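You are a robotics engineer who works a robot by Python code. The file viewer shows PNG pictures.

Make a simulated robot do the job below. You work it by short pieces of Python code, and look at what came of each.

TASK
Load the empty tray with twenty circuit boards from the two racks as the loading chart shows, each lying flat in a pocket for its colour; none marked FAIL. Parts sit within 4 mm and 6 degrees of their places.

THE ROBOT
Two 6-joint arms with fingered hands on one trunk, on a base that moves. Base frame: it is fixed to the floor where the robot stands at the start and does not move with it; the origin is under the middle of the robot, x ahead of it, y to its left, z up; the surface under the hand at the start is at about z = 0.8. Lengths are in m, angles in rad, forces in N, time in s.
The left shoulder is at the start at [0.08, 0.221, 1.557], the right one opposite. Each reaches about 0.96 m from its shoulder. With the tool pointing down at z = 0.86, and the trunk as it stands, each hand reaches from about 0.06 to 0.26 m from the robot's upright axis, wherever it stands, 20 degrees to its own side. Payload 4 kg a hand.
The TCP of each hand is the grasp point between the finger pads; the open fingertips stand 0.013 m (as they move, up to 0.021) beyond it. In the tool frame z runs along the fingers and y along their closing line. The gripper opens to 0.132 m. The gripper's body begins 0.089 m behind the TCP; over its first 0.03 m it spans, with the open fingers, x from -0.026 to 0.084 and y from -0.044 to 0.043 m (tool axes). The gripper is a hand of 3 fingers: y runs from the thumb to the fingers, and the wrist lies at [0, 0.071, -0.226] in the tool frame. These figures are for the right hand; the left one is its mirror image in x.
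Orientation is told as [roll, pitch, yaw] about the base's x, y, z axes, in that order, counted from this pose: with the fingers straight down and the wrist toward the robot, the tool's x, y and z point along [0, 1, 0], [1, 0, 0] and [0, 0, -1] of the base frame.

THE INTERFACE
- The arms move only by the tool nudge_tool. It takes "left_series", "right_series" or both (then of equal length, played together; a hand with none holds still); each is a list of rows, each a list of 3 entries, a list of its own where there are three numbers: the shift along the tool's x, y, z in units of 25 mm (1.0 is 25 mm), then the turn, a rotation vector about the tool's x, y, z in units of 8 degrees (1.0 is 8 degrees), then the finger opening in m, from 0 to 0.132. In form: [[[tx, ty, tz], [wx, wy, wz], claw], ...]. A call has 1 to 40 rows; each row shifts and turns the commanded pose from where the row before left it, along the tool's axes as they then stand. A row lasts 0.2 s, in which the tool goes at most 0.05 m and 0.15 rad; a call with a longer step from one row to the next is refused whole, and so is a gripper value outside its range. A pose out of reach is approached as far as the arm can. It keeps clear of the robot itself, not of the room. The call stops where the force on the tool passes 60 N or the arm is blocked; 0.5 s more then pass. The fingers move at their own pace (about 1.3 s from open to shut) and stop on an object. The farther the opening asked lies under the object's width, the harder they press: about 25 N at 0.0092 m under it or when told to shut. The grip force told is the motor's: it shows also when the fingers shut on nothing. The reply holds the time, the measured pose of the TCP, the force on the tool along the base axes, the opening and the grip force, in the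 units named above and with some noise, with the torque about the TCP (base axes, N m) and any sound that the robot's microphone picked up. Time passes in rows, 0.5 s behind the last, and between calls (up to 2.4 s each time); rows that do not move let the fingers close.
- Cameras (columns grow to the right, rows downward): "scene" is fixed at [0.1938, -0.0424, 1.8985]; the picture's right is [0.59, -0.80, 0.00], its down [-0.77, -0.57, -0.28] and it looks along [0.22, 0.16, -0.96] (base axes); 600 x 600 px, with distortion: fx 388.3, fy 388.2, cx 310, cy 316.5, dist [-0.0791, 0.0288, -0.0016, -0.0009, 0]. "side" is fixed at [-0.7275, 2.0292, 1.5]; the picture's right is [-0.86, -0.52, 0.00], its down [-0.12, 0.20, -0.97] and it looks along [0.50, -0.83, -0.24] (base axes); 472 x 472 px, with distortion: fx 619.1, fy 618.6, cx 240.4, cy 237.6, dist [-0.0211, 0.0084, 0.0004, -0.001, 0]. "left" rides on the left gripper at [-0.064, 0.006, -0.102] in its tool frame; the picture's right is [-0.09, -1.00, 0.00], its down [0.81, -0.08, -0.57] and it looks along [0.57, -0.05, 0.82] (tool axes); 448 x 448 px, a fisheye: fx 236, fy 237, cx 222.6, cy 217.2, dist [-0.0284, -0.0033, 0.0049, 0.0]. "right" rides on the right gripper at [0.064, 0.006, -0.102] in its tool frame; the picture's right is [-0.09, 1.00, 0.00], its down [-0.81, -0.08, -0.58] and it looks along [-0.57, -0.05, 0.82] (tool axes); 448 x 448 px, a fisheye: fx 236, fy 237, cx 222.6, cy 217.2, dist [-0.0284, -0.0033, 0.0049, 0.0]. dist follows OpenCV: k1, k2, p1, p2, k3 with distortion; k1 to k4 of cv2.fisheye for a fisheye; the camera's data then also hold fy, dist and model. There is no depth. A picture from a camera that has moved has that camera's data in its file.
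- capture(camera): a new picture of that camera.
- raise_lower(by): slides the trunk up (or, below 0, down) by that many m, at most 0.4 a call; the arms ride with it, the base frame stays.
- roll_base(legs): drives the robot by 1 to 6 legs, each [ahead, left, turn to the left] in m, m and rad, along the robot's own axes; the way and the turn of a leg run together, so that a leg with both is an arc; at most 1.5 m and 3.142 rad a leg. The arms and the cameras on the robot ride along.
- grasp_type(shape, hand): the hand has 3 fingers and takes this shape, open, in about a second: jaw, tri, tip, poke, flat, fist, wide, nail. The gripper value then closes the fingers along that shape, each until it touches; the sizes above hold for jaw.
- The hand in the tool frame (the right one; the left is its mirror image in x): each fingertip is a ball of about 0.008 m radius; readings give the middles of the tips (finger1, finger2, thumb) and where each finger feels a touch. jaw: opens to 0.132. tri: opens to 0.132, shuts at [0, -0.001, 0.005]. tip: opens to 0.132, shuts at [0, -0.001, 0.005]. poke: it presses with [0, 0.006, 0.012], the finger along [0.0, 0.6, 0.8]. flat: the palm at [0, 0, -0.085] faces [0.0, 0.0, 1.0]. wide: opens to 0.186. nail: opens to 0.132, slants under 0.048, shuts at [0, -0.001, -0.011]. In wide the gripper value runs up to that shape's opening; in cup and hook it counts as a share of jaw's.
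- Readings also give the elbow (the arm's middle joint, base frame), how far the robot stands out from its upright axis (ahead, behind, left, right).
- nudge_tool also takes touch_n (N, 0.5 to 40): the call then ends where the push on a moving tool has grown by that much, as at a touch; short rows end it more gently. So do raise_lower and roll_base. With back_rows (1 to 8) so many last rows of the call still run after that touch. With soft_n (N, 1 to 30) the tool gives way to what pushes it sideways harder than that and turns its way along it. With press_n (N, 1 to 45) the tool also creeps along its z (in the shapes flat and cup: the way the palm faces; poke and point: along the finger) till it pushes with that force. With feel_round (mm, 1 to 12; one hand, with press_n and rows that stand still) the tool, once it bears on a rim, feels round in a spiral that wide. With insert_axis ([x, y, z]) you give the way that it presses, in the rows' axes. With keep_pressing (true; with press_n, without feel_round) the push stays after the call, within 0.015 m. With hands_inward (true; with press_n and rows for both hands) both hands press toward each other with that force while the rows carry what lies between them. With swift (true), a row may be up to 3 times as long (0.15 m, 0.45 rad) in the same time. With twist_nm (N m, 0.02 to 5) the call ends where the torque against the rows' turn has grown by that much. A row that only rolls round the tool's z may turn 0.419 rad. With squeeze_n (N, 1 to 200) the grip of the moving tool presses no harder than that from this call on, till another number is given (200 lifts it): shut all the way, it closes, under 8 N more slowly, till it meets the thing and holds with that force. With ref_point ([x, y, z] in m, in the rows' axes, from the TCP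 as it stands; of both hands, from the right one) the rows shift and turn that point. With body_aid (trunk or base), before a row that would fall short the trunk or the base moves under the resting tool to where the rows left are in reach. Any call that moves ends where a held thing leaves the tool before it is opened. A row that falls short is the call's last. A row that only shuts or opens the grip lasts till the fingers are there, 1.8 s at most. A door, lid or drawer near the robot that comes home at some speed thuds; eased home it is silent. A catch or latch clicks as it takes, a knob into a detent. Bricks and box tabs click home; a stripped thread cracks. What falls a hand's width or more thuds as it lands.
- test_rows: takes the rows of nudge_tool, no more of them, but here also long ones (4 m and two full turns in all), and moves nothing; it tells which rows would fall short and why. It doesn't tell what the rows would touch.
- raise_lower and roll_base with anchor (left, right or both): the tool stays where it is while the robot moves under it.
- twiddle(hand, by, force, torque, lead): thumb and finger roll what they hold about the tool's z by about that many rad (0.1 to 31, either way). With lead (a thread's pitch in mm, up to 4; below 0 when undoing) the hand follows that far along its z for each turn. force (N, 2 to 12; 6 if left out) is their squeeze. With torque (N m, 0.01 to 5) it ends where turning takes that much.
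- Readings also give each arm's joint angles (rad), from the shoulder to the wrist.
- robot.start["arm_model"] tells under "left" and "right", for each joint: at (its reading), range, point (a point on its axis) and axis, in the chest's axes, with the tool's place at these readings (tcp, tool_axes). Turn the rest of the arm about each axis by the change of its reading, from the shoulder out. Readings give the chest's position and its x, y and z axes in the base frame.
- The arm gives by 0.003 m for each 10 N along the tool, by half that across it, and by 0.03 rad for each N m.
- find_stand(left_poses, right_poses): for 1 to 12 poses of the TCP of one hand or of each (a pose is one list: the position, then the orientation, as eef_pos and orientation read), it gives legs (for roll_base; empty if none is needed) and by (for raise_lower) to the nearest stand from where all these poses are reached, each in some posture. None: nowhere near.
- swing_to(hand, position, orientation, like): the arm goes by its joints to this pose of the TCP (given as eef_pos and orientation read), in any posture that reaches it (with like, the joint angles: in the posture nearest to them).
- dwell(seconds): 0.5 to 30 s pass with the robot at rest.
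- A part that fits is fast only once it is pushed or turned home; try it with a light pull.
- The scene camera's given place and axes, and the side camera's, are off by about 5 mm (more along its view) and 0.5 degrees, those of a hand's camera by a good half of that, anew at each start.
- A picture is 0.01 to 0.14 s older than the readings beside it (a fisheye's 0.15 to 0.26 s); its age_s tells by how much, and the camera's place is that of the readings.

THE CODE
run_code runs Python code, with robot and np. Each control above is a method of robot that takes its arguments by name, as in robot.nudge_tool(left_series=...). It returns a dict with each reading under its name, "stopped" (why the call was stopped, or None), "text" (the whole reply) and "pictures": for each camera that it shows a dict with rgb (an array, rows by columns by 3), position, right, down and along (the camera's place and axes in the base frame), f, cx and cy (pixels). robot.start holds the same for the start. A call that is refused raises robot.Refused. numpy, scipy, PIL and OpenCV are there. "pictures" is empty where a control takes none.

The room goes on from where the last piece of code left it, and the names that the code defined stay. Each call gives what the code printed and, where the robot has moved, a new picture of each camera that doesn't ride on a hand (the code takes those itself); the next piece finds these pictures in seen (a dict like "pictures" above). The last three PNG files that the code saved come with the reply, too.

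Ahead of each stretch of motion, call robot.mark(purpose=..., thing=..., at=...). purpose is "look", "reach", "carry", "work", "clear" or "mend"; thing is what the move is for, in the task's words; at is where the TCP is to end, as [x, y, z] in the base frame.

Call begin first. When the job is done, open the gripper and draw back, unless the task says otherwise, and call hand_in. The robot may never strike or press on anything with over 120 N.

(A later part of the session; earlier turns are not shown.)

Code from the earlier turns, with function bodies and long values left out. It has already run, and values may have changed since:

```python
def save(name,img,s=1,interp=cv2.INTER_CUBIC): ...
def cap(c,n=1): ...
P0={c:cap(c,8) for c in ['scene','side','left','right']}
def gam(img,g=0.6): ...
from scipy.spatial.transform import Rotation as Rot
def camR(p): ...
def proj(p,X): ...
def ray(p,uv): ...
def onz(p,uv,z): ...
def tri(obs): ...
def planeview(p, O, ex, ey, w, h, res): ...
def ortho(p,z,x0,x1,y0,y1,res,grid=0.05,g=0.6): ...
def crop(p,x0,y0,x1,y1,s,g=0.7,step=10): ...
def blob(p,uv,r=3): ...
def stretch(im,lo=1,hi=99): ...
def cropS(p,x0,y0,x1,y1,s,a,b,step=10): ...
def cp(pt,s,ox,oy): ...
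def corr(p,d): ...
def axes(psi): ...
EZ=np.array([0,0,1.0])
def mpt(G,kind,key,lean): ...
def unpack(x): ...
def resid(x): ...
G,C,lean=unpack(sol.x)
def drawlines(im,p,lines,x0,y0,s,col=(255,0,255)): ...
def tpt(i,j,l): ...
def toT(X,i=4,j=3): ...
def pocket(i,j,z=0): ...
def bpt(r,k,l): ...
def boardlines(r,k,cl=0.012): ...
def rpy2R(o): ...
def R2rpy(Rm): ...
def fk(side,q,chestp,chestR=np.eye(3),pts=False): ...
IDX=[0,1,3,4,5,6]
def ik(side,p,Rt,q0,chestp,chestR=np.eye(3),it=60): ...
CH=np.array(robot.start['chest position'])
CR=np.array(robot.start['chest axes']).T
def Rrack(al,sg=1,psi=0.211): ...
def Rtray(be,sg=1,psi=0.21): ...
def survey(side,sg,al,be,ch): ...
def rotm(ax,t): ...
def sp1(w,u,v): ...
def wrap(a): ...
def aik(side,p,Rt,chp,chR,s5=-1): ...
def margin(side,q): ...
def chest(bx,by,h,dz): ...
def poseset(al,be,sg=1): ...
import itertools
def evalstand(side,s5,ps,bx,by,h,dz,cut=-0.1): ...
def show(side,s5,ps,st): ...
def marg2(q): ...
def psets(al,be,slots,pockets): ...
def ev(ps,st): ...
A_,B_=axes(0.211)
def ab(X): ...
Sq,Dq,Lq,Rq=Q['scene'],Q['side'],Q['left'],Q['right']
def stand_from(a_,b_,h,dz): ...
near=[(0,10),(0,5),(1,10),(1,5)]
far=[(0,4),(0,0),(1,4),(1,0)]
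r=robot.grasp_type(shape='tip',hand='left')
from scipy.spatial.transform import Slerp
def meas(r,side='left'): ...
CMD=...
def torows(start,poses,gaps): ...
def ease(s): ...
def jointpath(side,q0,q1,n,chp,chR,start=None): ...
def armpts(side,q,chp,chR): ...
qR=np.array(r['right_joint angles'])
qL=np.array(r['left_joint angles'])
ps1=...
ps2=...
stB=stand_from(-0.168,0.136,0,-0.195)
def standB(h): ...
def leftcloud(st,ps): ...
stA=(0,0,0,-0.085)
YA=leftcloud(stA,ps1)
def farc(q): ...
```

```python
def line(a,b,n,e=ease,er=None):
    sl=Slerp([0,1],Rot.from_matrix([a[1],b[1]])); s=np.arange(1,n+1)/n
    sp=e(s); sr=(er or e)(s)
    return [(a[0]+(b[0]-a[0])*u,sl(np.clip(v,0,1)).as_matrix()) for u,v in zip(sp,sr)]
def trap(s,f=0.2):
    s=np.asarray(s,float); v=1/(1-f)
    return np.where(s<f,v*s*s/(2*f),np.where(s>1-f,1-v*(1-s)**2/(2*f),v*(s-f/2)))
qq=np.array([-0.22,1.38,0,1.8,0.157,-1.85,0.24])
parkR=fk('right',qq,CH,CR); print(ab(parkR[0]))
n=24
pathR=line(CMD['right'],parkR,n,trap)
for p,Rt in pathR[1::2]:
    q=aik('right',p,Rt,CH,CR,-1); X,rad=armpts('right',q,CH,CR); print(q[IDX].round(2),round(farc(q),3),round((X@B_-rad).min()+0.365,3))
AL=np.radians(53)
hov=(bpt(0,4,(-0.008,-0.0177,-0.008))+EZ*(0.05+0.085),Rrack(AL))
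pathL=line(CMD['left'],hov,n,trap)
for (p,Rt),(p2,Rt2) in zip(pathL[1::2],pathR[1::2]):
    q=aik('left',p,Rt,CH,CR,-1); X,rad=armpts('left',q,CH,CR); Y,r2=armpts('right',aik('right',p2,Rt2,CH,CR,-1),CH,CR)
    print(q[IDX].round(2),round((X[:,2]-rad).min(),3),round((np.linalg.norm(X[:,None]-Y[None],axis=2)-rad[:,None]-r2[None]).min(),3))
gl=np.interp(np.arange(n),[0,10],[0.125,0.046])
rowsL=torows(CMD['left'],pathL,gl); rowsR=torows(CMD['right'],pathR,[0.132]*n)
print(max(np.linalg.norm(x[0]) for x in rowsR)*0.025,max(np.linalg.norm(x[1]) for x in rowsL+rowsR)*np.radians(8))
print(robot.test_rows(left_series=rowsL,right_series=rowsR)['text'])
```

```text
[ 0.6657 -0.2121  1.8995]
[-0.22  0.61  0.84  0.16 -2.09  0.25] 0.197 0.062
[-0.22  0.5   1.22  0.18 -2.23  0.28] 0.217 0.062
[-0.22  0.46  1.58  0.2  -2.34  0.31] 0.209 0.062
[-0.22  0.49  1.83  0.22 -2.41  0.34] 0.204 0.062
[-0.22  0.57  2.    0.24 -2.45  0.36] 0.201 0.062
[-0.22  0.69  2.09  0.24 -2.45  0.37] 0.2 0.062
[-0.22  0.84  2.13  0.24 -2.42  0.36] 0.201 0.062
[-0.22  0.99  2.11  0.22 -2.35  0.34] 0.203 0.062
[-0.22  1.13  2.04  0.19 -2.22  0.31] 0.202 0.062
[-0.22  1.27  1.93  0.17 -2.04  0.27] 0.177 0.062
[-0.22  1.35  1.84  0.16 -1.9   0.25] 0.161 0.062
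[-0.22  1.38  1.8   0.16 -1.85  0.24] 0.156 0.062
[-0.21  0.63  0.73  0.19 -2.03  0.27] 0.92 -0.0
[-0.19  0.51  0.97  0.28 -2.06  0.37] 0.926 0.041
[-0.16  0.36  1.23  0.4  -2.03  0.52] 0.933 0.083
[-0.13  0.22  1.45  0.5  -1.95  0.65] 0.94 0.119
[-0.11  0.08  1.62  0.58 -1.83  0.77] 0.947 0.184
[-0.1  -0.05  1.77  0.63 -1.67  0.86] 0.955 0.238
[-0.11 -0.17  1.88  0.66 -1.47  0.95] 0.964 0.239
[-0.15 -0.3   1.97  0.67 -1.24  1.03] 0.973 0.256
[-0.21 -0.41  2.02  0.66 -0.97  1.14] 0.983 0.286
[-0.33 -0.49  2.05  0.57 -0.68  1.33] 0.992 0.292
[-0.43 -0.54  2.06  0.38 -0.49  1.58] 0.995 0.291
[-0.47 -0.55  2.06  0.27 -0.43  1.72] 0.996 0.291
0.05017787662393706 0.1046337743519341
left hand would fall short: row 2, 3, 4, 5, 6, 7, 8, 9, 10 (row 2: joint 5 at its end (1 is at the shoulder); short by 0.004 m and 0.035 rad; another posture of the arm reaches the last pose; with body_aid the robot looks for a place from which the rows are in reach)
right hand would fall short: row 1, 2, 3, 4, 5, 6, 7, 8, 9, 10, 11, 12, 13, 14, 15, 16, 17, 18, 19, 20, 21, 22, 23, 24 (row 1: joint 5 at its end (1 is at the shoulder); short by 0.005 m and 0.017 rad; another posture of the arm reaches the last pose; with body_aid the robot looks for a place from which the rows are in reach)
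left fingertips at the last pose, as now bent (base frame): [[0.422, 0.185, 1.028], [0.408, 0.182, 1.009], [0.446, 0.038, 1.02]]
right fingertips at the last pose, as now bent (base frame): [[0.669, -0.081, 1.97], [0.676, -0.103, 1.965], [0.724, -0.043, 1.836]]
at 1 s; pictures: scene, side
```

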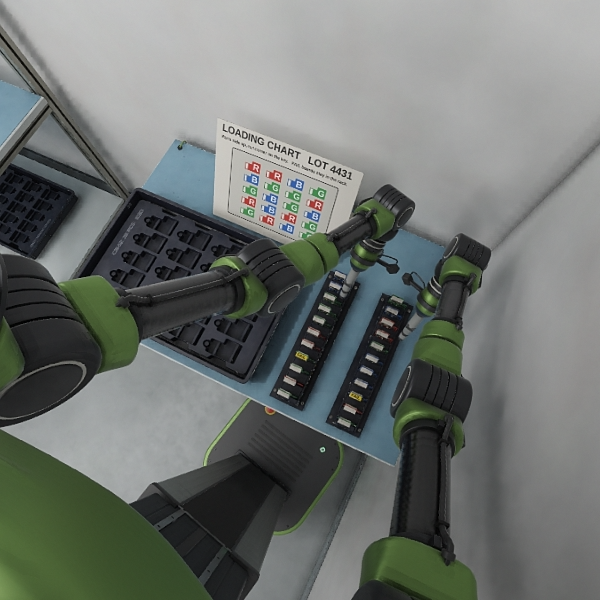

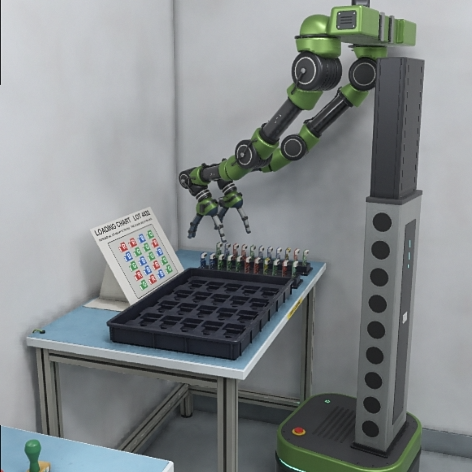

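```python
def jpath(side,qs,chp,chR,start,end=None):
    p0,R0_=fk(side,qs[0],chp,chR); dp=start[0]-p0; dR=Rot.from_matrix(start[1]@R0_.T).as_rotvec(); out=[]; n=len(qs)-1
    for i,q in enumerate(qs[1:]):
        s=(i+1)/n; p,Rm=fk(side,q,chp,chR); out.append((p+dp*(1-s),Rot.from_rotvec(dR*(1-s)).as_matrix()@Rm))
    return out
n=28
qq=np.array([-0.22,1.35,0,1.7,0.157,-1.95,0.24]); s=trap(np.arange(n+1)/n)
qsR=np.array([qR+(qq-qR)*u for u in s]); qsR[:,3]=qR[3]+(qq[3]-qR[3])*(1-(1-s)**2.5); qsR[:,1]=qR[1]+(qq[1]-qR[1])*(1.75*s**2-0.75*s); qsR[:,5]=qR[5]+(qq[5]-qR[5])*np.minimum(1,s*8)
pathR=jpath('right',qsR,CH,CR,CMD['right'])
qh=aik('left',hov[0],hov[1],CH,CR,-1)
qsL=np.array([qL+(qh-qL)*u for u in s]); pathL=jpath('left',qsL,CH,CR,CMD['left'])
for k in range(0,n,2):
    X,rad=armpts('left',qsL[k+1],CH,CR); Y,r2=armpts('right',qsR[k+1],CH,CR)
    print(ab(pathL[k][0]),ab(pathR[k][0]),round(farc(qsR[k+1]),3),round((X[:,2]-rad).min(),3),round((np.linalg.norm(X[:,None]-Y[None],axis=2)-rad[:,None]-r2[None]).min(),3))
gl=np.interp(np.arange(n),[0,10],[0.125,0.046])
rowsL=torows(CMD['left'],pathL,gl); rowsR=torows(CMD['right'],pathR,[0.132]*n)
print(max(np.linalg.norm(x[0]) for x in rowsR)*0.025,max(np.linalg.norm(x[1]) for x in rowsL+rowsR)*np.radians(8))
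print(robot.test_rows(left_series=rowsL,right_series=rowsR)['text'])
```

```text
[ 0.5898 -0.0329  0.9411] [ 0.5534 -0.2116  0.9445] 0.192 0.919 -0.006
[ 0.5906 -0.0343  0.9298] [ 0.5745 -0.2114  0.9571] 0.19 0.909 0.0
[ 0.5911 -0.0365  0.9103] [ 0.6144 -0.211   0.9886] 0.166 0.887 0.025
[ 0.589  -0.0381  0.8905] [ 0.655  -0.2107  1.0428] 0.129 0.863 0.024
[ 0.5833 -0.038   0.8785] [ 0.6868 -0.2105  1.1054] 0.103 0.848 0.081
[ 0.574  -0.0358  0.874 ] [ 0.7132 -0.2104  1.1741] 0.082 0.84 0.145
[ 0.5613 -0.0318  0.8766] [ 0.7349 -0.2103  1.2479] 0.068 0.841 0.197
[ 0.5456 -0.026   0.8856] [ 0.7519 -0.2103  1.327 ] 0.059 0.85 0.202
[ 0.5275 -0.0189  0.9007] [ 0.7636 -0.2103  1.4117] 0.055 0.866 0.211
[ 0.5077 -0.0107  0.9215] [ 0.7686 -0.2105  1.5026] 0.059 0.889 0.232
[ 0.4866 -0.0019  0.9479] [ 0.7646 -0.2107  1.6004] 0.073 0.918 0.267
[0.4654 0.007  0.9792] [ 0.7486 -0.211   1.7035] 0.099 0.954 0.292
[0.45   0.0135 1.0053] [ 0.7271 -0.2113  1.7824] 0.114 0.983 0.292
[0.4423 0.0167 1.0196] [ 0.7124 -0.2114  1.8229] 0.124 0.995 0.291
0.05244187617409854 0.09764503728577839
every row is in reach
left fingertips at the last pose, as now bent (base frame): [[0.422, 0.185, 1.029], [0.408, 0.182, 1.01], [0.445, 0.038, 1.02]]
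right fingertips at the last pose, as now bent (base frame): [[0.729, -0.067, 1.903], [0.735, -0.09, 1.898], [0.753, -0.038, 1.759]]
at 1 s; pictures: scene, side
```

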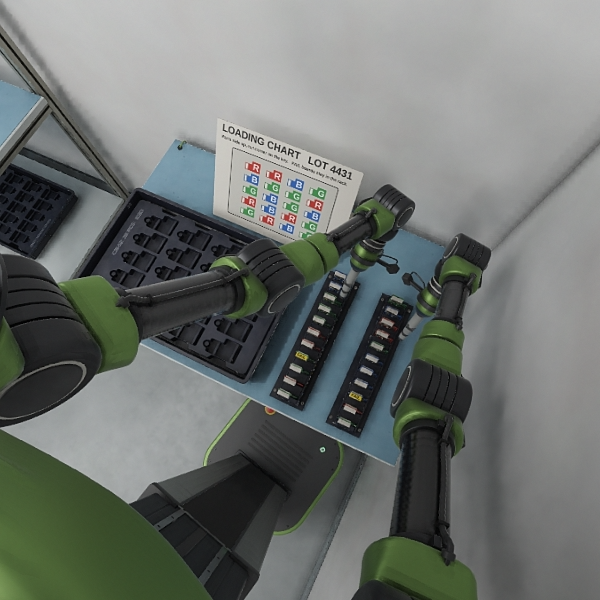

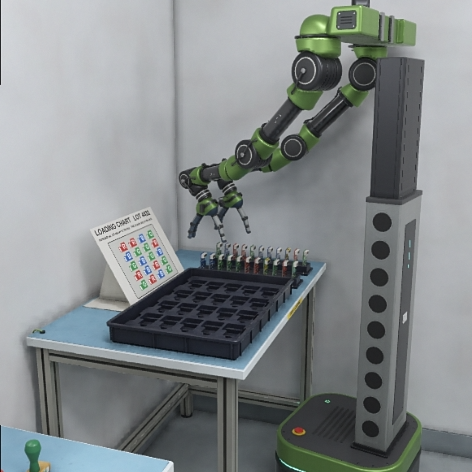

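```python
n=31
s=trap(np.arange(n+1)/n)
qsR=np.array([qR+(qq-qR)*u for u in s]); qsR[:,3]=qR[3]+(qq[3]-qR[3])*(1-(1-s)**2.8); qsR[:,1]=qR[1]+(qq[1]-qR[1])*(1.9*s**2-0.9*s); qsR[:,5]=qR[5]+(qq[5]-qR[5])*np.minimum(1,s*8)
pathR=jpath('right',qsR,CH,CR,CMD['right'])
pathL=line(CMD['left'],hov,n,trap)
pathL=[(p,Rot.from_rotvec(-B_*0.3*np.sin(np.pi*u**0.8)).as_matrix()@Rm) for (p,Rm),u in zip(pathL,s[1:])]
for k in range(0,n,2):
    q=aik('left',*pathL[k],CH,CR,-1)
    X,rad=armpts('left',q,CH,CR); Y,r2=armpts('right',qsR[k+1],CH,CR)
    print(q[IDX].round(2),ab(pathR[k][0]),round(farc(qsR[k+1]),3),round((X[:,2]-rad).min(),3),round((np.linalg.norm(X[:,None]-Y[None],axis=2)-rad[:,None]-r2[None]).min(),3))
gl=np.interp(np.arange(n),[0,10],[0.125,0.046])
rowsL=torows(CMD['left'],pathL,gl); rowsR=torows(CMD['right'],pathR,[0.132]*n)
print(max(np.linalg.norm(x[0]) for x in rowsR)*0.025,max(np.linalg.norm(x[1]) for x in rowsL+rowsR)*np.radians(8))
print(robot.test_rows(left_series=rowsL,right_series=rowsR)['text'])
```

```text
[-0.22  0.67  0.67  0.16 -2.01  0.24] [ 0.5531 -0.2116  0.9443] 0.192 0.918 -0.006
[-0.22  0.56  0.87  0.18 -2.03  0.3 ] [ 0.5712 -0.2114  0.9551] 0.19 0.922 -0.002
[-0.22  0.42  1.12  0.23 -2.01  0.38] [ 0.6049 -0.2111  0.981 ] 0.175 0.923 0.024
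[-0.21  0.27  1.36  0.29 -1.93  0.47] [ 0.6438 -0.2108  1.027 ] 0.14 0.926 0.072
[-0.19  0.14  1.54  0.34 -1.81  0.55] [ 0.6723 -0.2106  1.0815] 0.116 0.93 0.111
[-0.18  0.02  1.67  0.4  -1.68  0.61] [ 0.696  -0.2105  1.1398] 0.097 0.934 0.151
[-0.17 -0.08  1.77  0.45 -1.53  0.66] [ 0.7161 -0.2104  1.2014] 0.083 0.94 0.198
[-0.17 -0.17  1.84  0.52 -1.39  0.7 ] [ 0.7334 -0.2104  1.2665] 0.072 0.947 0.225
[-0.17 -0.25  1.89  0.58 -1.25  0.75] [ 0.7479 -0.2104  1.3358] 0.064 0.955 0.223
[-0.18 -0.33  1.93  0.63 -1.1   0.81] [ 0.7591 -0.2104  1.4104] 0.06 0.963 0.226
[-0.2  -0.39  1.96  0.67 -0.96  0.89] [ 0.7654 -0.2105  1.4914] 0.062 0.972 0.237
[-0.25 -0.45  1.99  0.68 -0.8   1.  ] [ 0.7647 -0.2106  1.5797] 0.071 0.98 0.257
[-0.32 -0.5   2.02  0.62 -0.64  1.18] [ 0.7536 -0.2109  1.6756] 0.091 0.989 0.287
[-0.4  -0.53  2.04  0.49 -0.52  1.42] [ 0.7344 -0.2112  1.7586] 0.109 0.994 0.292
[-0.45 -0.54  2.05  0.34 -0.45  1.63] [ 0.7172 -0.2114  1.8105] 0.121 0.996 0.291
[-0.47 -0.55  2.06  0.27 -0.43  1.72] [ 0.7103 -0.2115  1.8281] 0.126 0.996 0.291
0.04938730529115987 0.09671096962530054
left hand would fall short: row 2, 3, 4, 5 (row 2: joint 5 at its end (1 is at the shoulder); short by 0.003 m and 0.035 rad; another posture of the arm reaches the last pose; with body_aid the robot looks for a place from which the rows are in reach)
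left fingertips at the last pose, as now bent (base frame): [[0.422, 0.185, 1.029], [0.408, 0.182, 1.01], [0.445, 0.038, 1.02]]
right fingertips at the last pose, as now bent (base frame): [[0.728, -0.066, 1.903], [0.734, -0.089, 1.898], [0.753, -0.038, 1.758]]
at 1 s; pictures: scene, side
```

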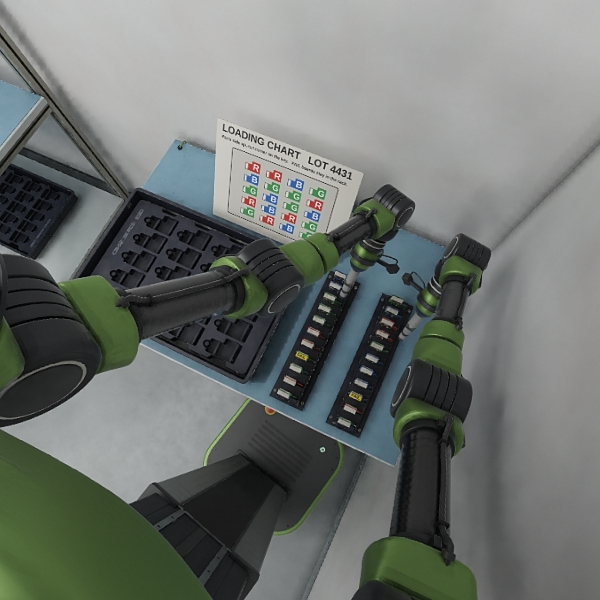

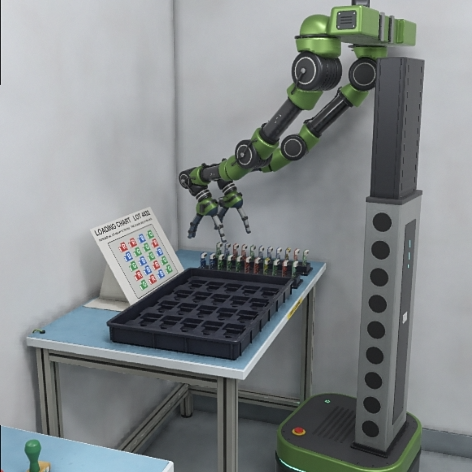

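```python
pathL=line(CMD['left'],hov,n,trap)
pathL=[(p,Rot.from_rotvec(-B_*0.3*np.sin(np.pi*u**0.62)).as_matrix()@Rm) for (p,Rm),u in zip(pathL,s[1:])]
rowsL=torows(CMD['left'],pathL,gl)
tt=robot.test_rows(left_series=rowsL,right_series=rowsR)['text']; print(tt)
if 'every row' in tt:
    robot.mark(purpose='reach',thing='green circuit board in the left rack (right hand lifts out of the way)',at=list(hov[0]-EZ*0.085))
    r=robot.nudge_tool(left_series=rowsL,right_series=rowsR); print(r['text'])
    CMD['left']=pathL[-1]; CMD['right']=pathR[-1]; LAST=r
    print(meas(r)[0]-CMD['left'][0],Rot.from_matrix(meas(r)[1]@CMD['left'][1].T).as_rotvec())
    H1={c:cap(c,3) for c in ('left','scene','side')}; H1r=r
    save('a.png',H1['left']['rgb'],2)
```

```text
left hand would fall short: row 2, 3 (row 2: joint 5 at its end (1 is at the shoulder); short by 0.004 m and 0.052 rad; another posture of the arm reaches the last pose; with body_aid the robot looks for a place from which the rows are in reach)
left fingertips at the last pose, as now bent (base frame): [[0.422, 0.185, 1.029], [0.408, 0.182, 1.009], [0.445, 0.038, 1.02]]
right fingertips at the last pose, as now bent (base frame): [[0.728, -0.066, 1.903], [0.734, -0.089, 1.898], [0.753, -0.038, 1.758]]
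at 1 s; pictures: scene, side
```

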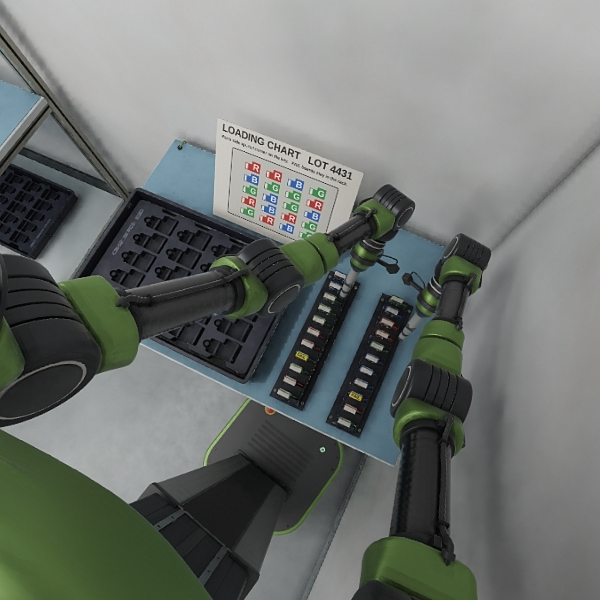

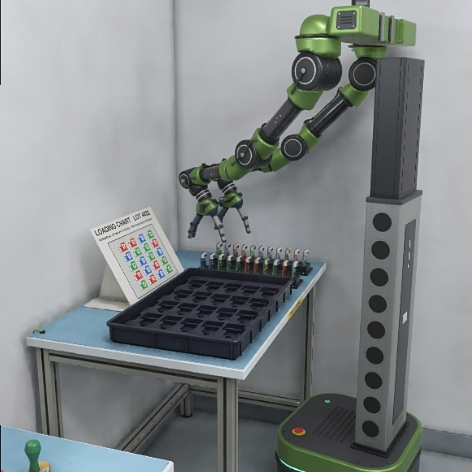

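```python
def posik(side,p,q,chp,chR):
    q=np.array(q,float)
    for i in range(30):
        pp,RR,P,A=fk(side,q,chp,chR,True); e=p-pp
        if np.linalg.norm(e)<1e-6: break
        J=np.array([np.cross(A[j],pp-P[j]) for j in (0,1,3)]).T; q[[0,1,3]]+=np.linalg.solve(J,e)
    return q
p0=fk('left',qL,CH,CR)[0]; qs=[qL]
for u in s[1:]:
    q=qs[-1].copy(); q[4:]=(qL+(qh-qL)*u)[4:]; q[5]=qL[5]+(qh[5]-qL[5])*u**1.3+0.03*min(1,u*60)*(1-u)
    qs.append(posik('left',p0+(hov[0]-p0)*u,q,CH,CR))
pathL=jpath('left',np.array(qs),CH,CR,CMD['left'])
for k in range(0,n,3):
    X,rad=armpts('left',qs[k+1],CH,CR); Y,r2=armpts('right',qsR[k+1],CH,CR)
    print(qs[k+1][IDX].round(2),round((X[:,2]-rad).min(),3),round((np.linalg.norm(X[:,None]-Y[None],axis=2)-rad[:,None]-r2[None]).min(),3))
rowsL=torows(CMD['left'],pathL,gl)
tt=robot.test_rows(left_series=rowsL,right_series=rowsR)['text']; print(tt)
if 'every row' in tt and min((lambda X,rad:(X[:,2]-rad).min())(*armpts('left',q,CH,CR)) for q in qs)>0.912:
    robot.mark(purpose='reach',thing='green circuit board in the left rack (right hand lifts out of the way)',at=list(hov[0]-EZ*0.085))
    r=robot.nudge_tool(left_series=rowsL,right_series=rowsR); print(r['text'])
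    CMD['left']=pathL[-1]; CMD['right']=pathR[-1]; LAST=r
    print(meas(r)[0]-CMD['left'][0],Rot.from_matrix(meas(r)[1]@CMD['left'][1].T).as_rotvec())
    H1={c:cap(c,3) for c in ('left','scene','side')}; H1r=r
    save('a.png',H1['left']['rgb'],2)
```

```text
[-0.22  0.7   0.62  0.16 -2.01  0.24] 0.92 -0.006
[-0.23  0.84  0.33  0.16 -1.96  0.32] 0.921 -0.006
[-0.26  0.98  0.04  0.17 -1.85  0.47] 0.928 0.005
[-0.29  1.1  -0.23  0.19 -1.7   0.65] 0.939 -0.014
[-0.32  1.2  -0.45  0.2  -1.52  0.83] 0.951 0.027
[-0.35  1.29 -0.64  0.22 -1.33  1.01] 0.96 0.078
[-0.38  1.36 -0.81  0.23 -1.12  1.19] 0.965 0.077
[-0.41  1.43 -0.98  0.24 -0.9   1.36] 0.97 0.074
[-0.44  1.48 -1.13  0.26 -0.67  1.54] 0.977 0.06
[-0.46  1.52 -1.23  0.27 -0.49  1.67] 0.982 0.055
[-0.47  1.53 -1.27  0.27 -0.43  1.72] 0.984 0.055
left hand would fall short: row 8, 9, 10, 11, 12, 13, 14, 15, 16, 17, 18, 19, 20, 21, 22, 23, 24, 25, 26, 27, 29 (row 8: joint 5 at its end (1 is at the shoulder); short by 0.007 m and 0.052 rad; another posture of the arm reaches the last pose; with body_aid the robot looks for a place from which the rows are in reach)
left fingertips at the last pose, as now bent (base frame): [[0.45, 0.17, 1.06], [0.427, 0.172, 1.065], [0.413, 0.054, 0.974]]
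right fingertips at the last pose, as now bent (base frame): [[0.728, -0.066, 1.903], [0.734, -0.089, 1.898], [0.753, -0.038, 1.758]]
at 1 s; pictures: scene, side
```

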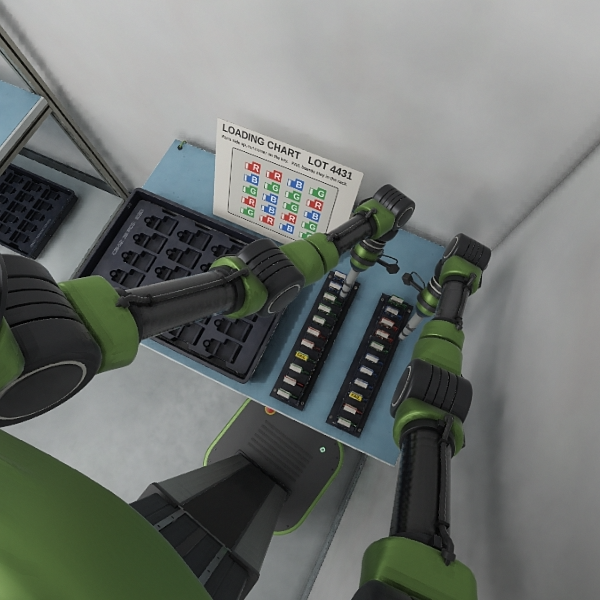

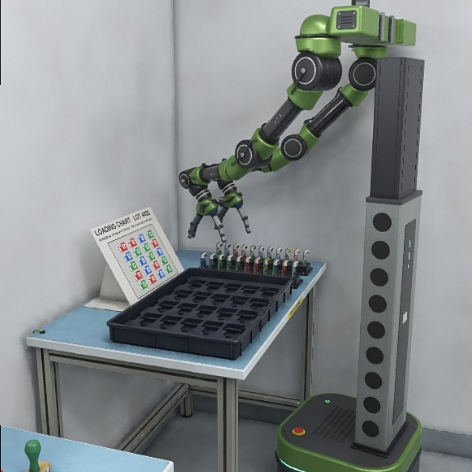

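```python
from scipy.optimize import brentq
qs=[qL]
for u in s[1:]:
    q=qL+(qh-qL)*u; q[5]+=0.03*min(1,u*60)*(1-u); zt_=p0[2]+(hov[0][2]-p0[2])*u
    def f(q2): 
        q_=q.copy(); q_[1]=q2; return fk('left',q_,CH,CR)[0][2]-zt_
    q[1]=brentq(f,q[1]-0.15,q[1]+0.5); qs.append(q)
pathL=jpath('left',np.array(qs),CH,CR,CMD['left'])
for k in range(0,n,3):
    X,rad=armpts('left',qs[k+1],CH,CR); Y,r2=armpts('right',qsR[k+1],CH,CR)
    print(qs[k+1][IDX].round(2),ab(pathL[k][0]),round((X@A_+rad).max(),3),round((X[:,2]-rad).min(),3),round((np.linalg.norm(X[:,None]-Y[None],axis=2)-rad[:,None]-r2[None]).min(),3))
rowsL=torows(CMD['left'],pathL,gl)
tt=robot.test_rows(left_series=rowsL,right_series=rowsR)['text']; print(tt)
```

```text
[-0.22  0.67  0.68  0.16 -2.01  0.24] [ 0.593  -0.0343  0.9428] 0.717 0.921 -0.006
[-0.23  0.65  0.75  0.16 -1.91  0.32] [ 0.6213 -0.0493  0.9468] 0.714 0.924 -0.014
[-0.26  0.58  0.89  0.17 -1.74  0.47] [ 0.6544 -0.0703  0.9551] 0.706 0.926 0.005
[-0.29  0.48  1.06  0.19 -1.56  0.65] [ 0.6713 -0.0859  0.9646] 0.72 0.93 0.0
[-0.32  0.36  1.23  0.2  -1.37  0.83] [ 0.6689 -0.0925  0.9741] 0.714 0.937 0.056
[-0.35  0.22  1.39  0.22 -1.18  1.01] [ 0.6499 -0.0901  0.9836] 0.69 0.947 0.151
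[-0.38  0.06  1.56  0.23 -0.99  1.19] [ 0.6165 -0.0788  0.9931] 0.652 0.959 0.159
[-0.41 -0.11  1.73  0.24 -0.8   1.36] [ 0.5703 -0.0581  1.0026] 0.602 0.972 0.186
[-0.44 -0.31  1.89  0.26 -0.62  1.54] [ 0.5118 -0.0268  1.012 ] 0.54 0.987 0.261
[-0.46 -0.48  2.01  0.27 -0.48  1.67] [0.4605 0.0045 1.019 ] 0.486 0.995 0.292
[-0.47 -0.55  2.06  0.27 -0.43  1.72] [0.4414 0.0171 1.0215] 0.466 0.996 0.291
every row is in reach
left fingertips at the last pose, as now bent (base frame): [[0.422, 0.185, 1.029], [0.408, 0.182, 1.009], [0.445, 0.038, 1.02]]
right fingertips at the last pose, as now bent (base frame): [[0.728, -0.066, 1.903], [0.734, -0.089, 1.898], [0.753, -0.038, 1.758]]
at 1 s; pictures: scene, side
```

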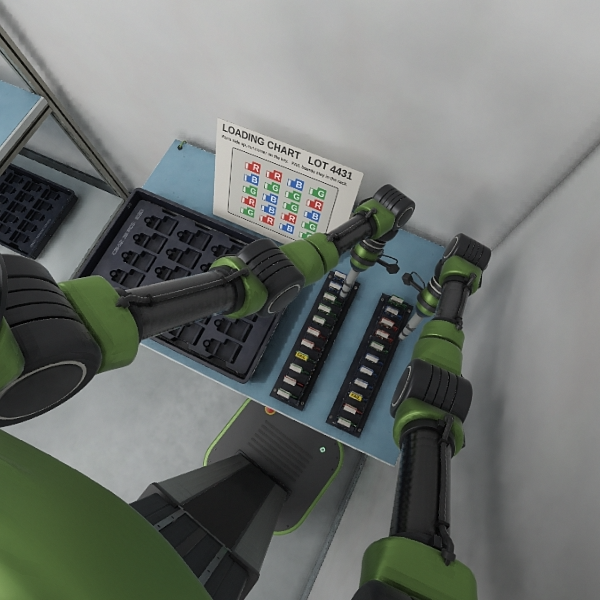

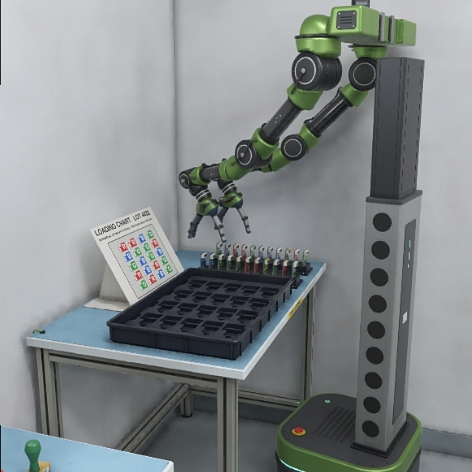

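```python
pl=line(fk('left',qL,CH,CR),hov,n,trap)
qs=[qL]+[aik('left',p,Rm,CH,CR,-1) for p,Rm in pl]; qs=np.array(qs); qs[1:,5]=np.maximum(qs[1:,5],-1.975)
pathL=jpath('left',qs,CH,CR,CMD['left'])
cl=[];zl=[]
for k in range(0,n):
    X,rad=armpts('left',qs[k+1],CH,CR); Y,r2=armpts('right',qsR[k+1],CH,CR)
    zl.append((X[:,2]-rad).min()); cl.append((np.linalg.norm(X[:,None]-Y[None],axis=2)-rad[:,None]-r2[None]).min())
print(np.round(cl,3),np.round(zl,3))
rowsL=torows(CMD['left'],pathL,gl)
tt=robot.test_rows(left_series=rowsL,right_series=rowsR)['text']; print(tt)
if 'every row' in tt and min(zl)>0.912 and min(cl)>-0.0075:
    robot.mark(purpose='reach',thing='green circuit board in the left rack (right hand lifts out of the way)',at=list(hov[0]-EZ*0.085))
    r=robot.nudge_tool(left_series=rowsL,right_series=rowsR); print(r['text'])
    CMD['left']=pathL[-1]; CMD['right']=pathR[-1]; LAST=r
    print(meas(r)[0]-CMD['left'][0],Rot.from_matrix(meas(r)[1]@CMD['left'][1].T).as_rotvec())
    H1={c:cap(c,3) for c in ('left','scene','side')}; H1r=r
    save('a.png',H1['left']['rgb'],2)
```

```text
[-0.006 -0.007 -0.005 -0.001  0.01   0.027  0.048  0.072  0.094  0.111  0.129  0.148  0.17   0.194  0.22   0.237  0.234  0.232  0.232  0.234  0.238  0.245
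  0.256  0.269  0.285  0.292  0.292  0.292  0.291  0.291  0.291] [0.919 0.919 0.92  0.921 0.923 0.926 0.93  0.934 0.938 0.941 0.943 0.946 0.949 0.952 0.955 0.958 0.961 0.964 0.968 0.971 0.975 0.978 0.982 0.986 0.99  0.992
 0.994 0.995 0.996 0.996 0.996]
every row is in reach
left fingertips at the last pose, as now bent (base frame): [[0.422, 0.185, 1.028], [0.408, 0.182, 1.009], [0.445, 0.038, 1.02]]
right fingertips at the last pose, as now bent (base frame): [[0.728, -0.066, 1.903], [0.734, -0.089, 1.898], [0.753, -0.038, 1.758]]
time: 8.5
left_eef_pos: [0.4276, 0.1088, 1.0223]
left_orientation: [-0.927, 0.003, 1.783]
left_contact_force: [-0.3, 0.0, 0.2]
left_ft_torque: [0.02, 0.02, 0.01]
left_finger_gap: 0.0455
left_gripper_force: 0.1
left_shape: tip
left_fingertips: [[-0.0117, 0.0311, 0.0053], [0.0113, 0.0321, 0.0055], [0.0001, -0.0327, 0.0043]]
left_joint angles: [-0.48, -0.56, 0.0, 2.061, 0.26, -0.421, 1.73]
left_elbow: [-0.0681, 0.2972, 1.2174]
right_eef_pos: [0.7375, -0.0582, 1.83]
right_orientation: [2.309, -1.264, -2.071]
right_contact_force: [0.4, 0.2, 0.2]
right_ft_torque: [0.0, 0.0, 0.0]
right_finger_gap: 0.132
right_gripper_force: 0.1
right_shape: jaw
right_fingertips: [[0.0123, 0.0742, 0.0049], [-0.0115, 0.0736, 0.0053], [-0.0001, -0.075, 0.0041]]
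right_joint angles: [-0.222, 1.356, 0.0, 1.71, 0.155, -1.969, 0.241]
right_elbow: [0.447, -0.1403, 1.5159]
left joints allow a turn about the tool's z of: [5.585, -0.175]
right joints allow a turn about the tool's z of: [2.793, -3.316]
trunk travel left (down, up): [-0.809, 0.031]
robot x, y, heading: [0.0002, -0.0001, 0.001]
stands out: [0.764, 0.29, 0.369, 0.306]
chest position: [0.0035, 0.0015, 1.5569]
chest axes: [[1.0, 0.0, -0.002], [0.0, 1.0, -0.0004], [0.002, 0.0004, 1.0]]
[-0.0004 -0.0004  0.0009] [-0.0026 -0.0026  0.0012]
at 9 s; pictures: scene, side, a.png
```

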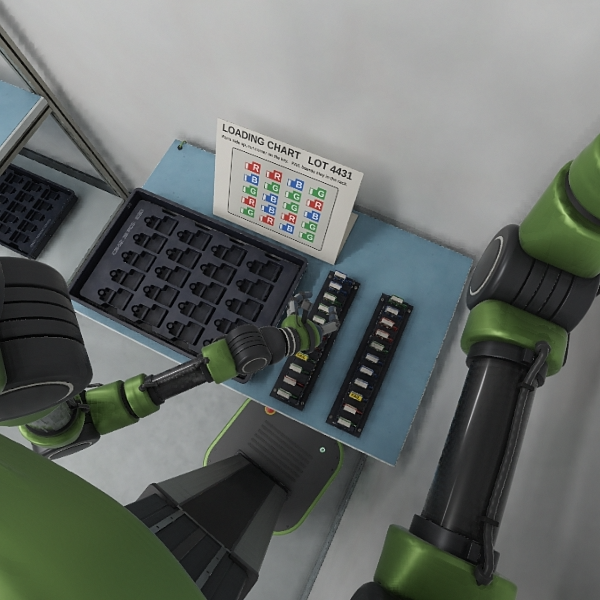

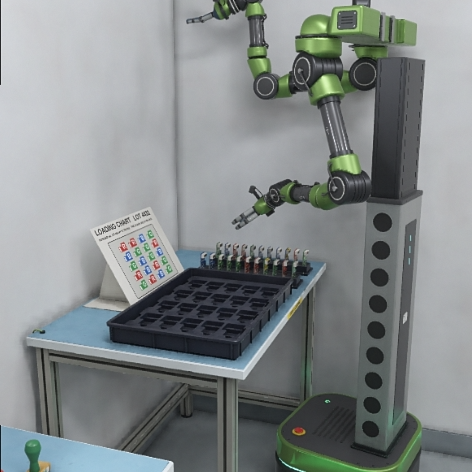

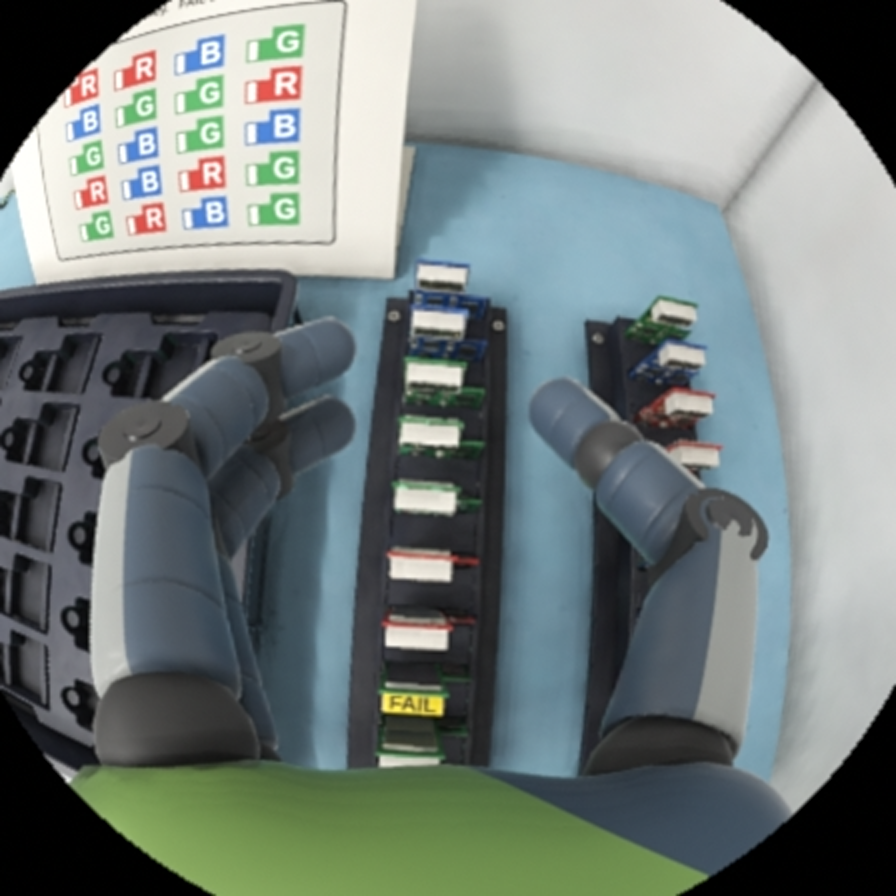

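```python
p=H1['left']; pm,Rm=meas(H1r)
print({k:v for k,v in p.items() if k not in('rgb','rgbf')}); print(H1['scene']['position'])
def toolcam(p):
    q=dict(p); q['position']=np.array([-0.064,0.006,-0.102]); 
    Rc=camR(P0['left'])@rpy2R(robot.start['left_orientation']); q['right'],q['down'],q['along']=Rc; return q
tc=toolcam(p); print(camR(tc), camR(p)@Rm, Rm.T@(p['position']-pm))
def onx(q,uv,x):
    d=ray(q,uv); return q['position']+d*(x-q['position'][0])/d[0]
tcc=corr(tc,C['left'])
for nme,uv,x in [('f1 PIP',(146,425),-0.0227),('f1 DIP',(247,347),-0.021),('f1 tip',(326,346),-0.0117),('f2 tip',(329,422),0.0113),('th tip',(558,405),0),('th DIP',(608,450),-0.003),('th PIP',(722,512),-0.011)]:
    print(nme,onx(tcc,np.array(uv)/2-0.25,x).round(4))
print([proj(tcc,t)*2+0.5 for t in H1r['left_fingertips']])
save('a.png',crop(p,30,130,400,400,4,0.8,20))
save('b.png',crop(H1['scene'],230,270,360,385,8,0.7))
save('c.png',crop(H1['side'],215,165,325,245,10,0.8))
```

```text
{'position': array([0.3828, 0.1077, 1.1329]), 'right': array([ 0.2643, -0.9612,  0.0786]), 'down': array([-0.9118, -0.2756, -0.3045]), 'along': array([ 0.3144,  0.0088, -0.9493]), 'f': 236.0, 'cx': 222.6, 'cy': 217.2, 'fy': 237.0, 'dist': array([-0.0284, -0.0033,  0.0049,  0.    ]), 'model': 'fisheye', 'age_s': 0.2}
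[ 0.1938 -0.0424  1.8985]
[[-0.0905 -0.9959  0.0026]
 [ 0.816  -0.0757 -0.573 ]
 [ 0.5709 -0.0497  0.8195]] [[-0.0941 -0.9956 -0.0007]
 [ 0.8136 -0.0765 -0.5764]
 [ 0.5738 -0.0548  0.8172]] [-0.0621  0.008  -0.1016]
f1 PIP [-0.0227  0.0497 -0.0489]
f1 DIP [-0.021   0.0437 -0.0162]
f1 tip [-0.0117  0.0313  0.0056]
f2 tip [0.0113 0.0313 0.0052]
th tip [ 0.     -0.0311  0.0053]
th DIP [-0.003  -0.0381 -0.0182]
th PIP [-0.011  -0.0525 -0.047 ]
[array([326.5481, 346.5867]), array([326.4294, 421.1762]), array([564.2836, 407.7423])]
at 9 s; pictures: a.png, b.png, c.png
```

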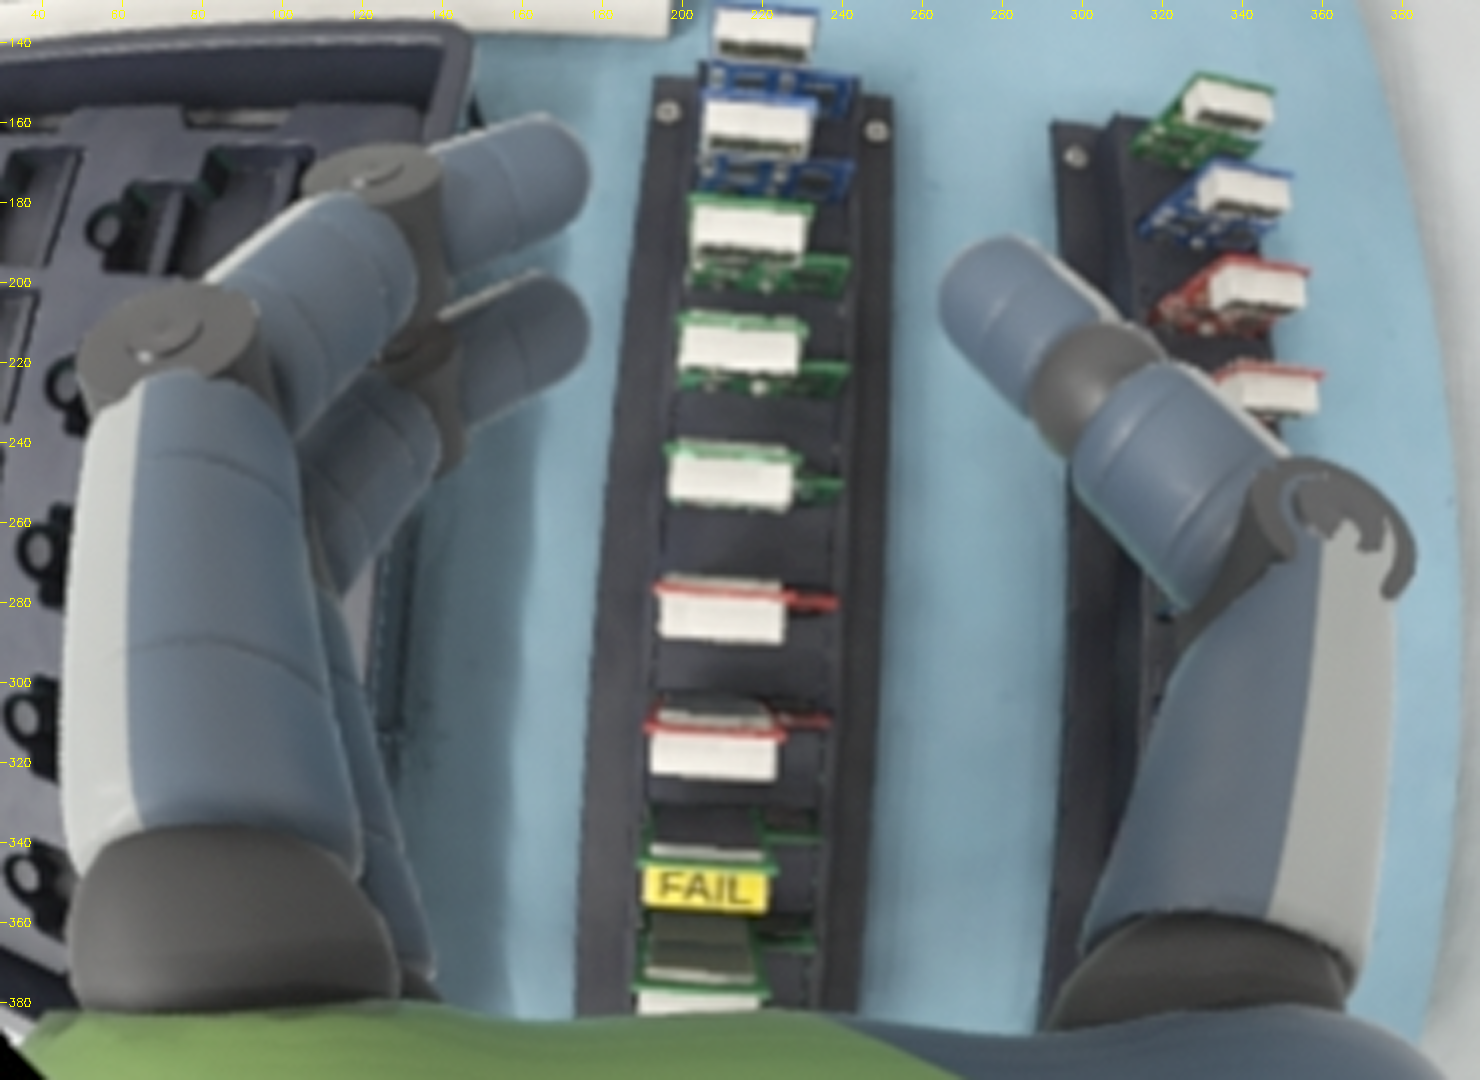

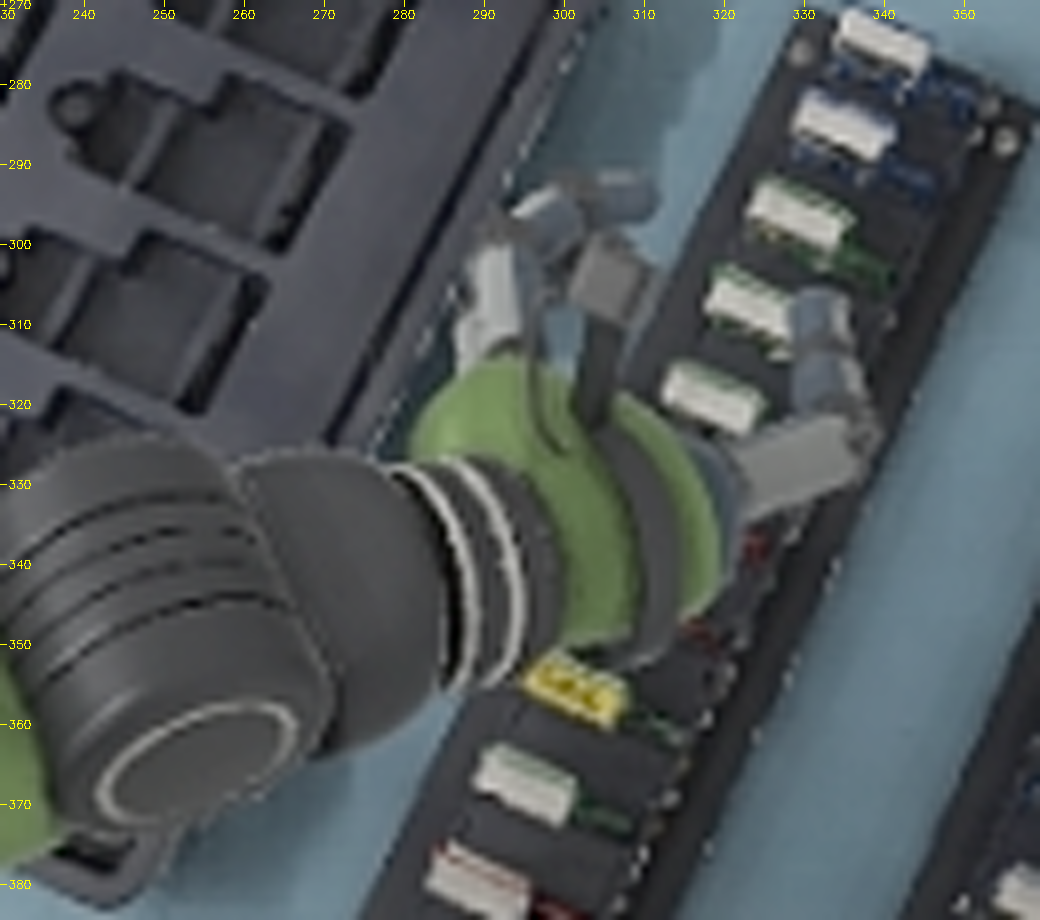

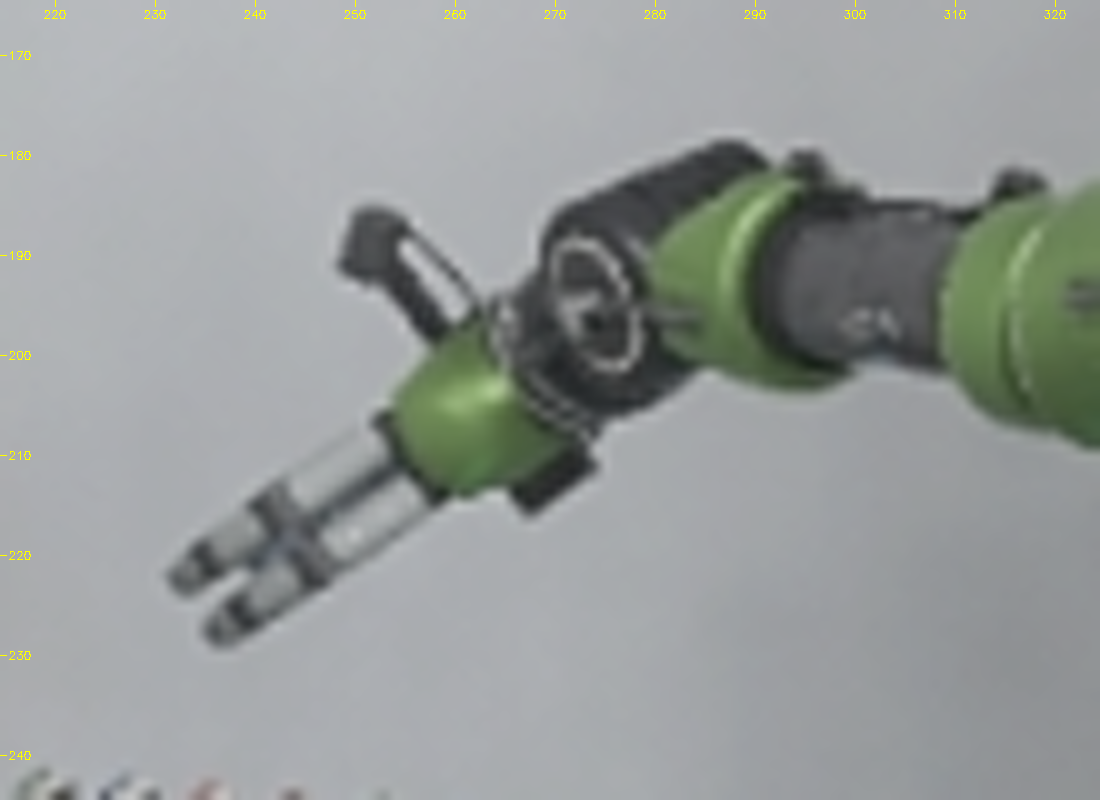

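```python
for i in range(4):
    q=robot.capture(camera='left')['pictures']['left']; print(q['position'],q['right'],q['along'])
q=corr(H1['left'],C['left'])
im=crop(q,170,120,380,400,5,0.8)
drawlines(im,q,sum([boardlines(0,k)[:2] for k in range(9)]+[boardlines(1,k)[:2] for k in range(4)],[]),170,120,5); save('a.png',im)
im=cropS(q,0,130,160,380,5,5,120)
drawlines(im,q,[pocket(i,j) for i in range(5) for j in (1,2,3)],0,130,5); save('b.png',im)
q=corr(H1['scene'],C['scene']); im=cropS(q,70,190,310,380,5,5,120)
drawlines(im,q,[pocket(i,j) for i in range(5) for j in range(4)],70,190,5); save('c.png',im)
```

```text
[0.3828 0.1077 1.1329] [ 0.2643 -0.9612  0.0786] [ 0.3144  0.0088 -0.9493]
[0.3828 0.1077 1.1329] [ 0.2643 -0.9612  0.0786] [ 0.3144  0.0088 -0.9493]
[0.3828 0.1077 1.1329] [ 0.2643 -0.9612  0.0786] [ 0.3144  0.0088 -0.9493]
[0.3828 0.1077 1.1329] [ 0.2643 -0.9612  0.0786] [ 0.3144  0.0088 -0.9493]
at 9 s; pictures: a.png, b.png, c.png
```

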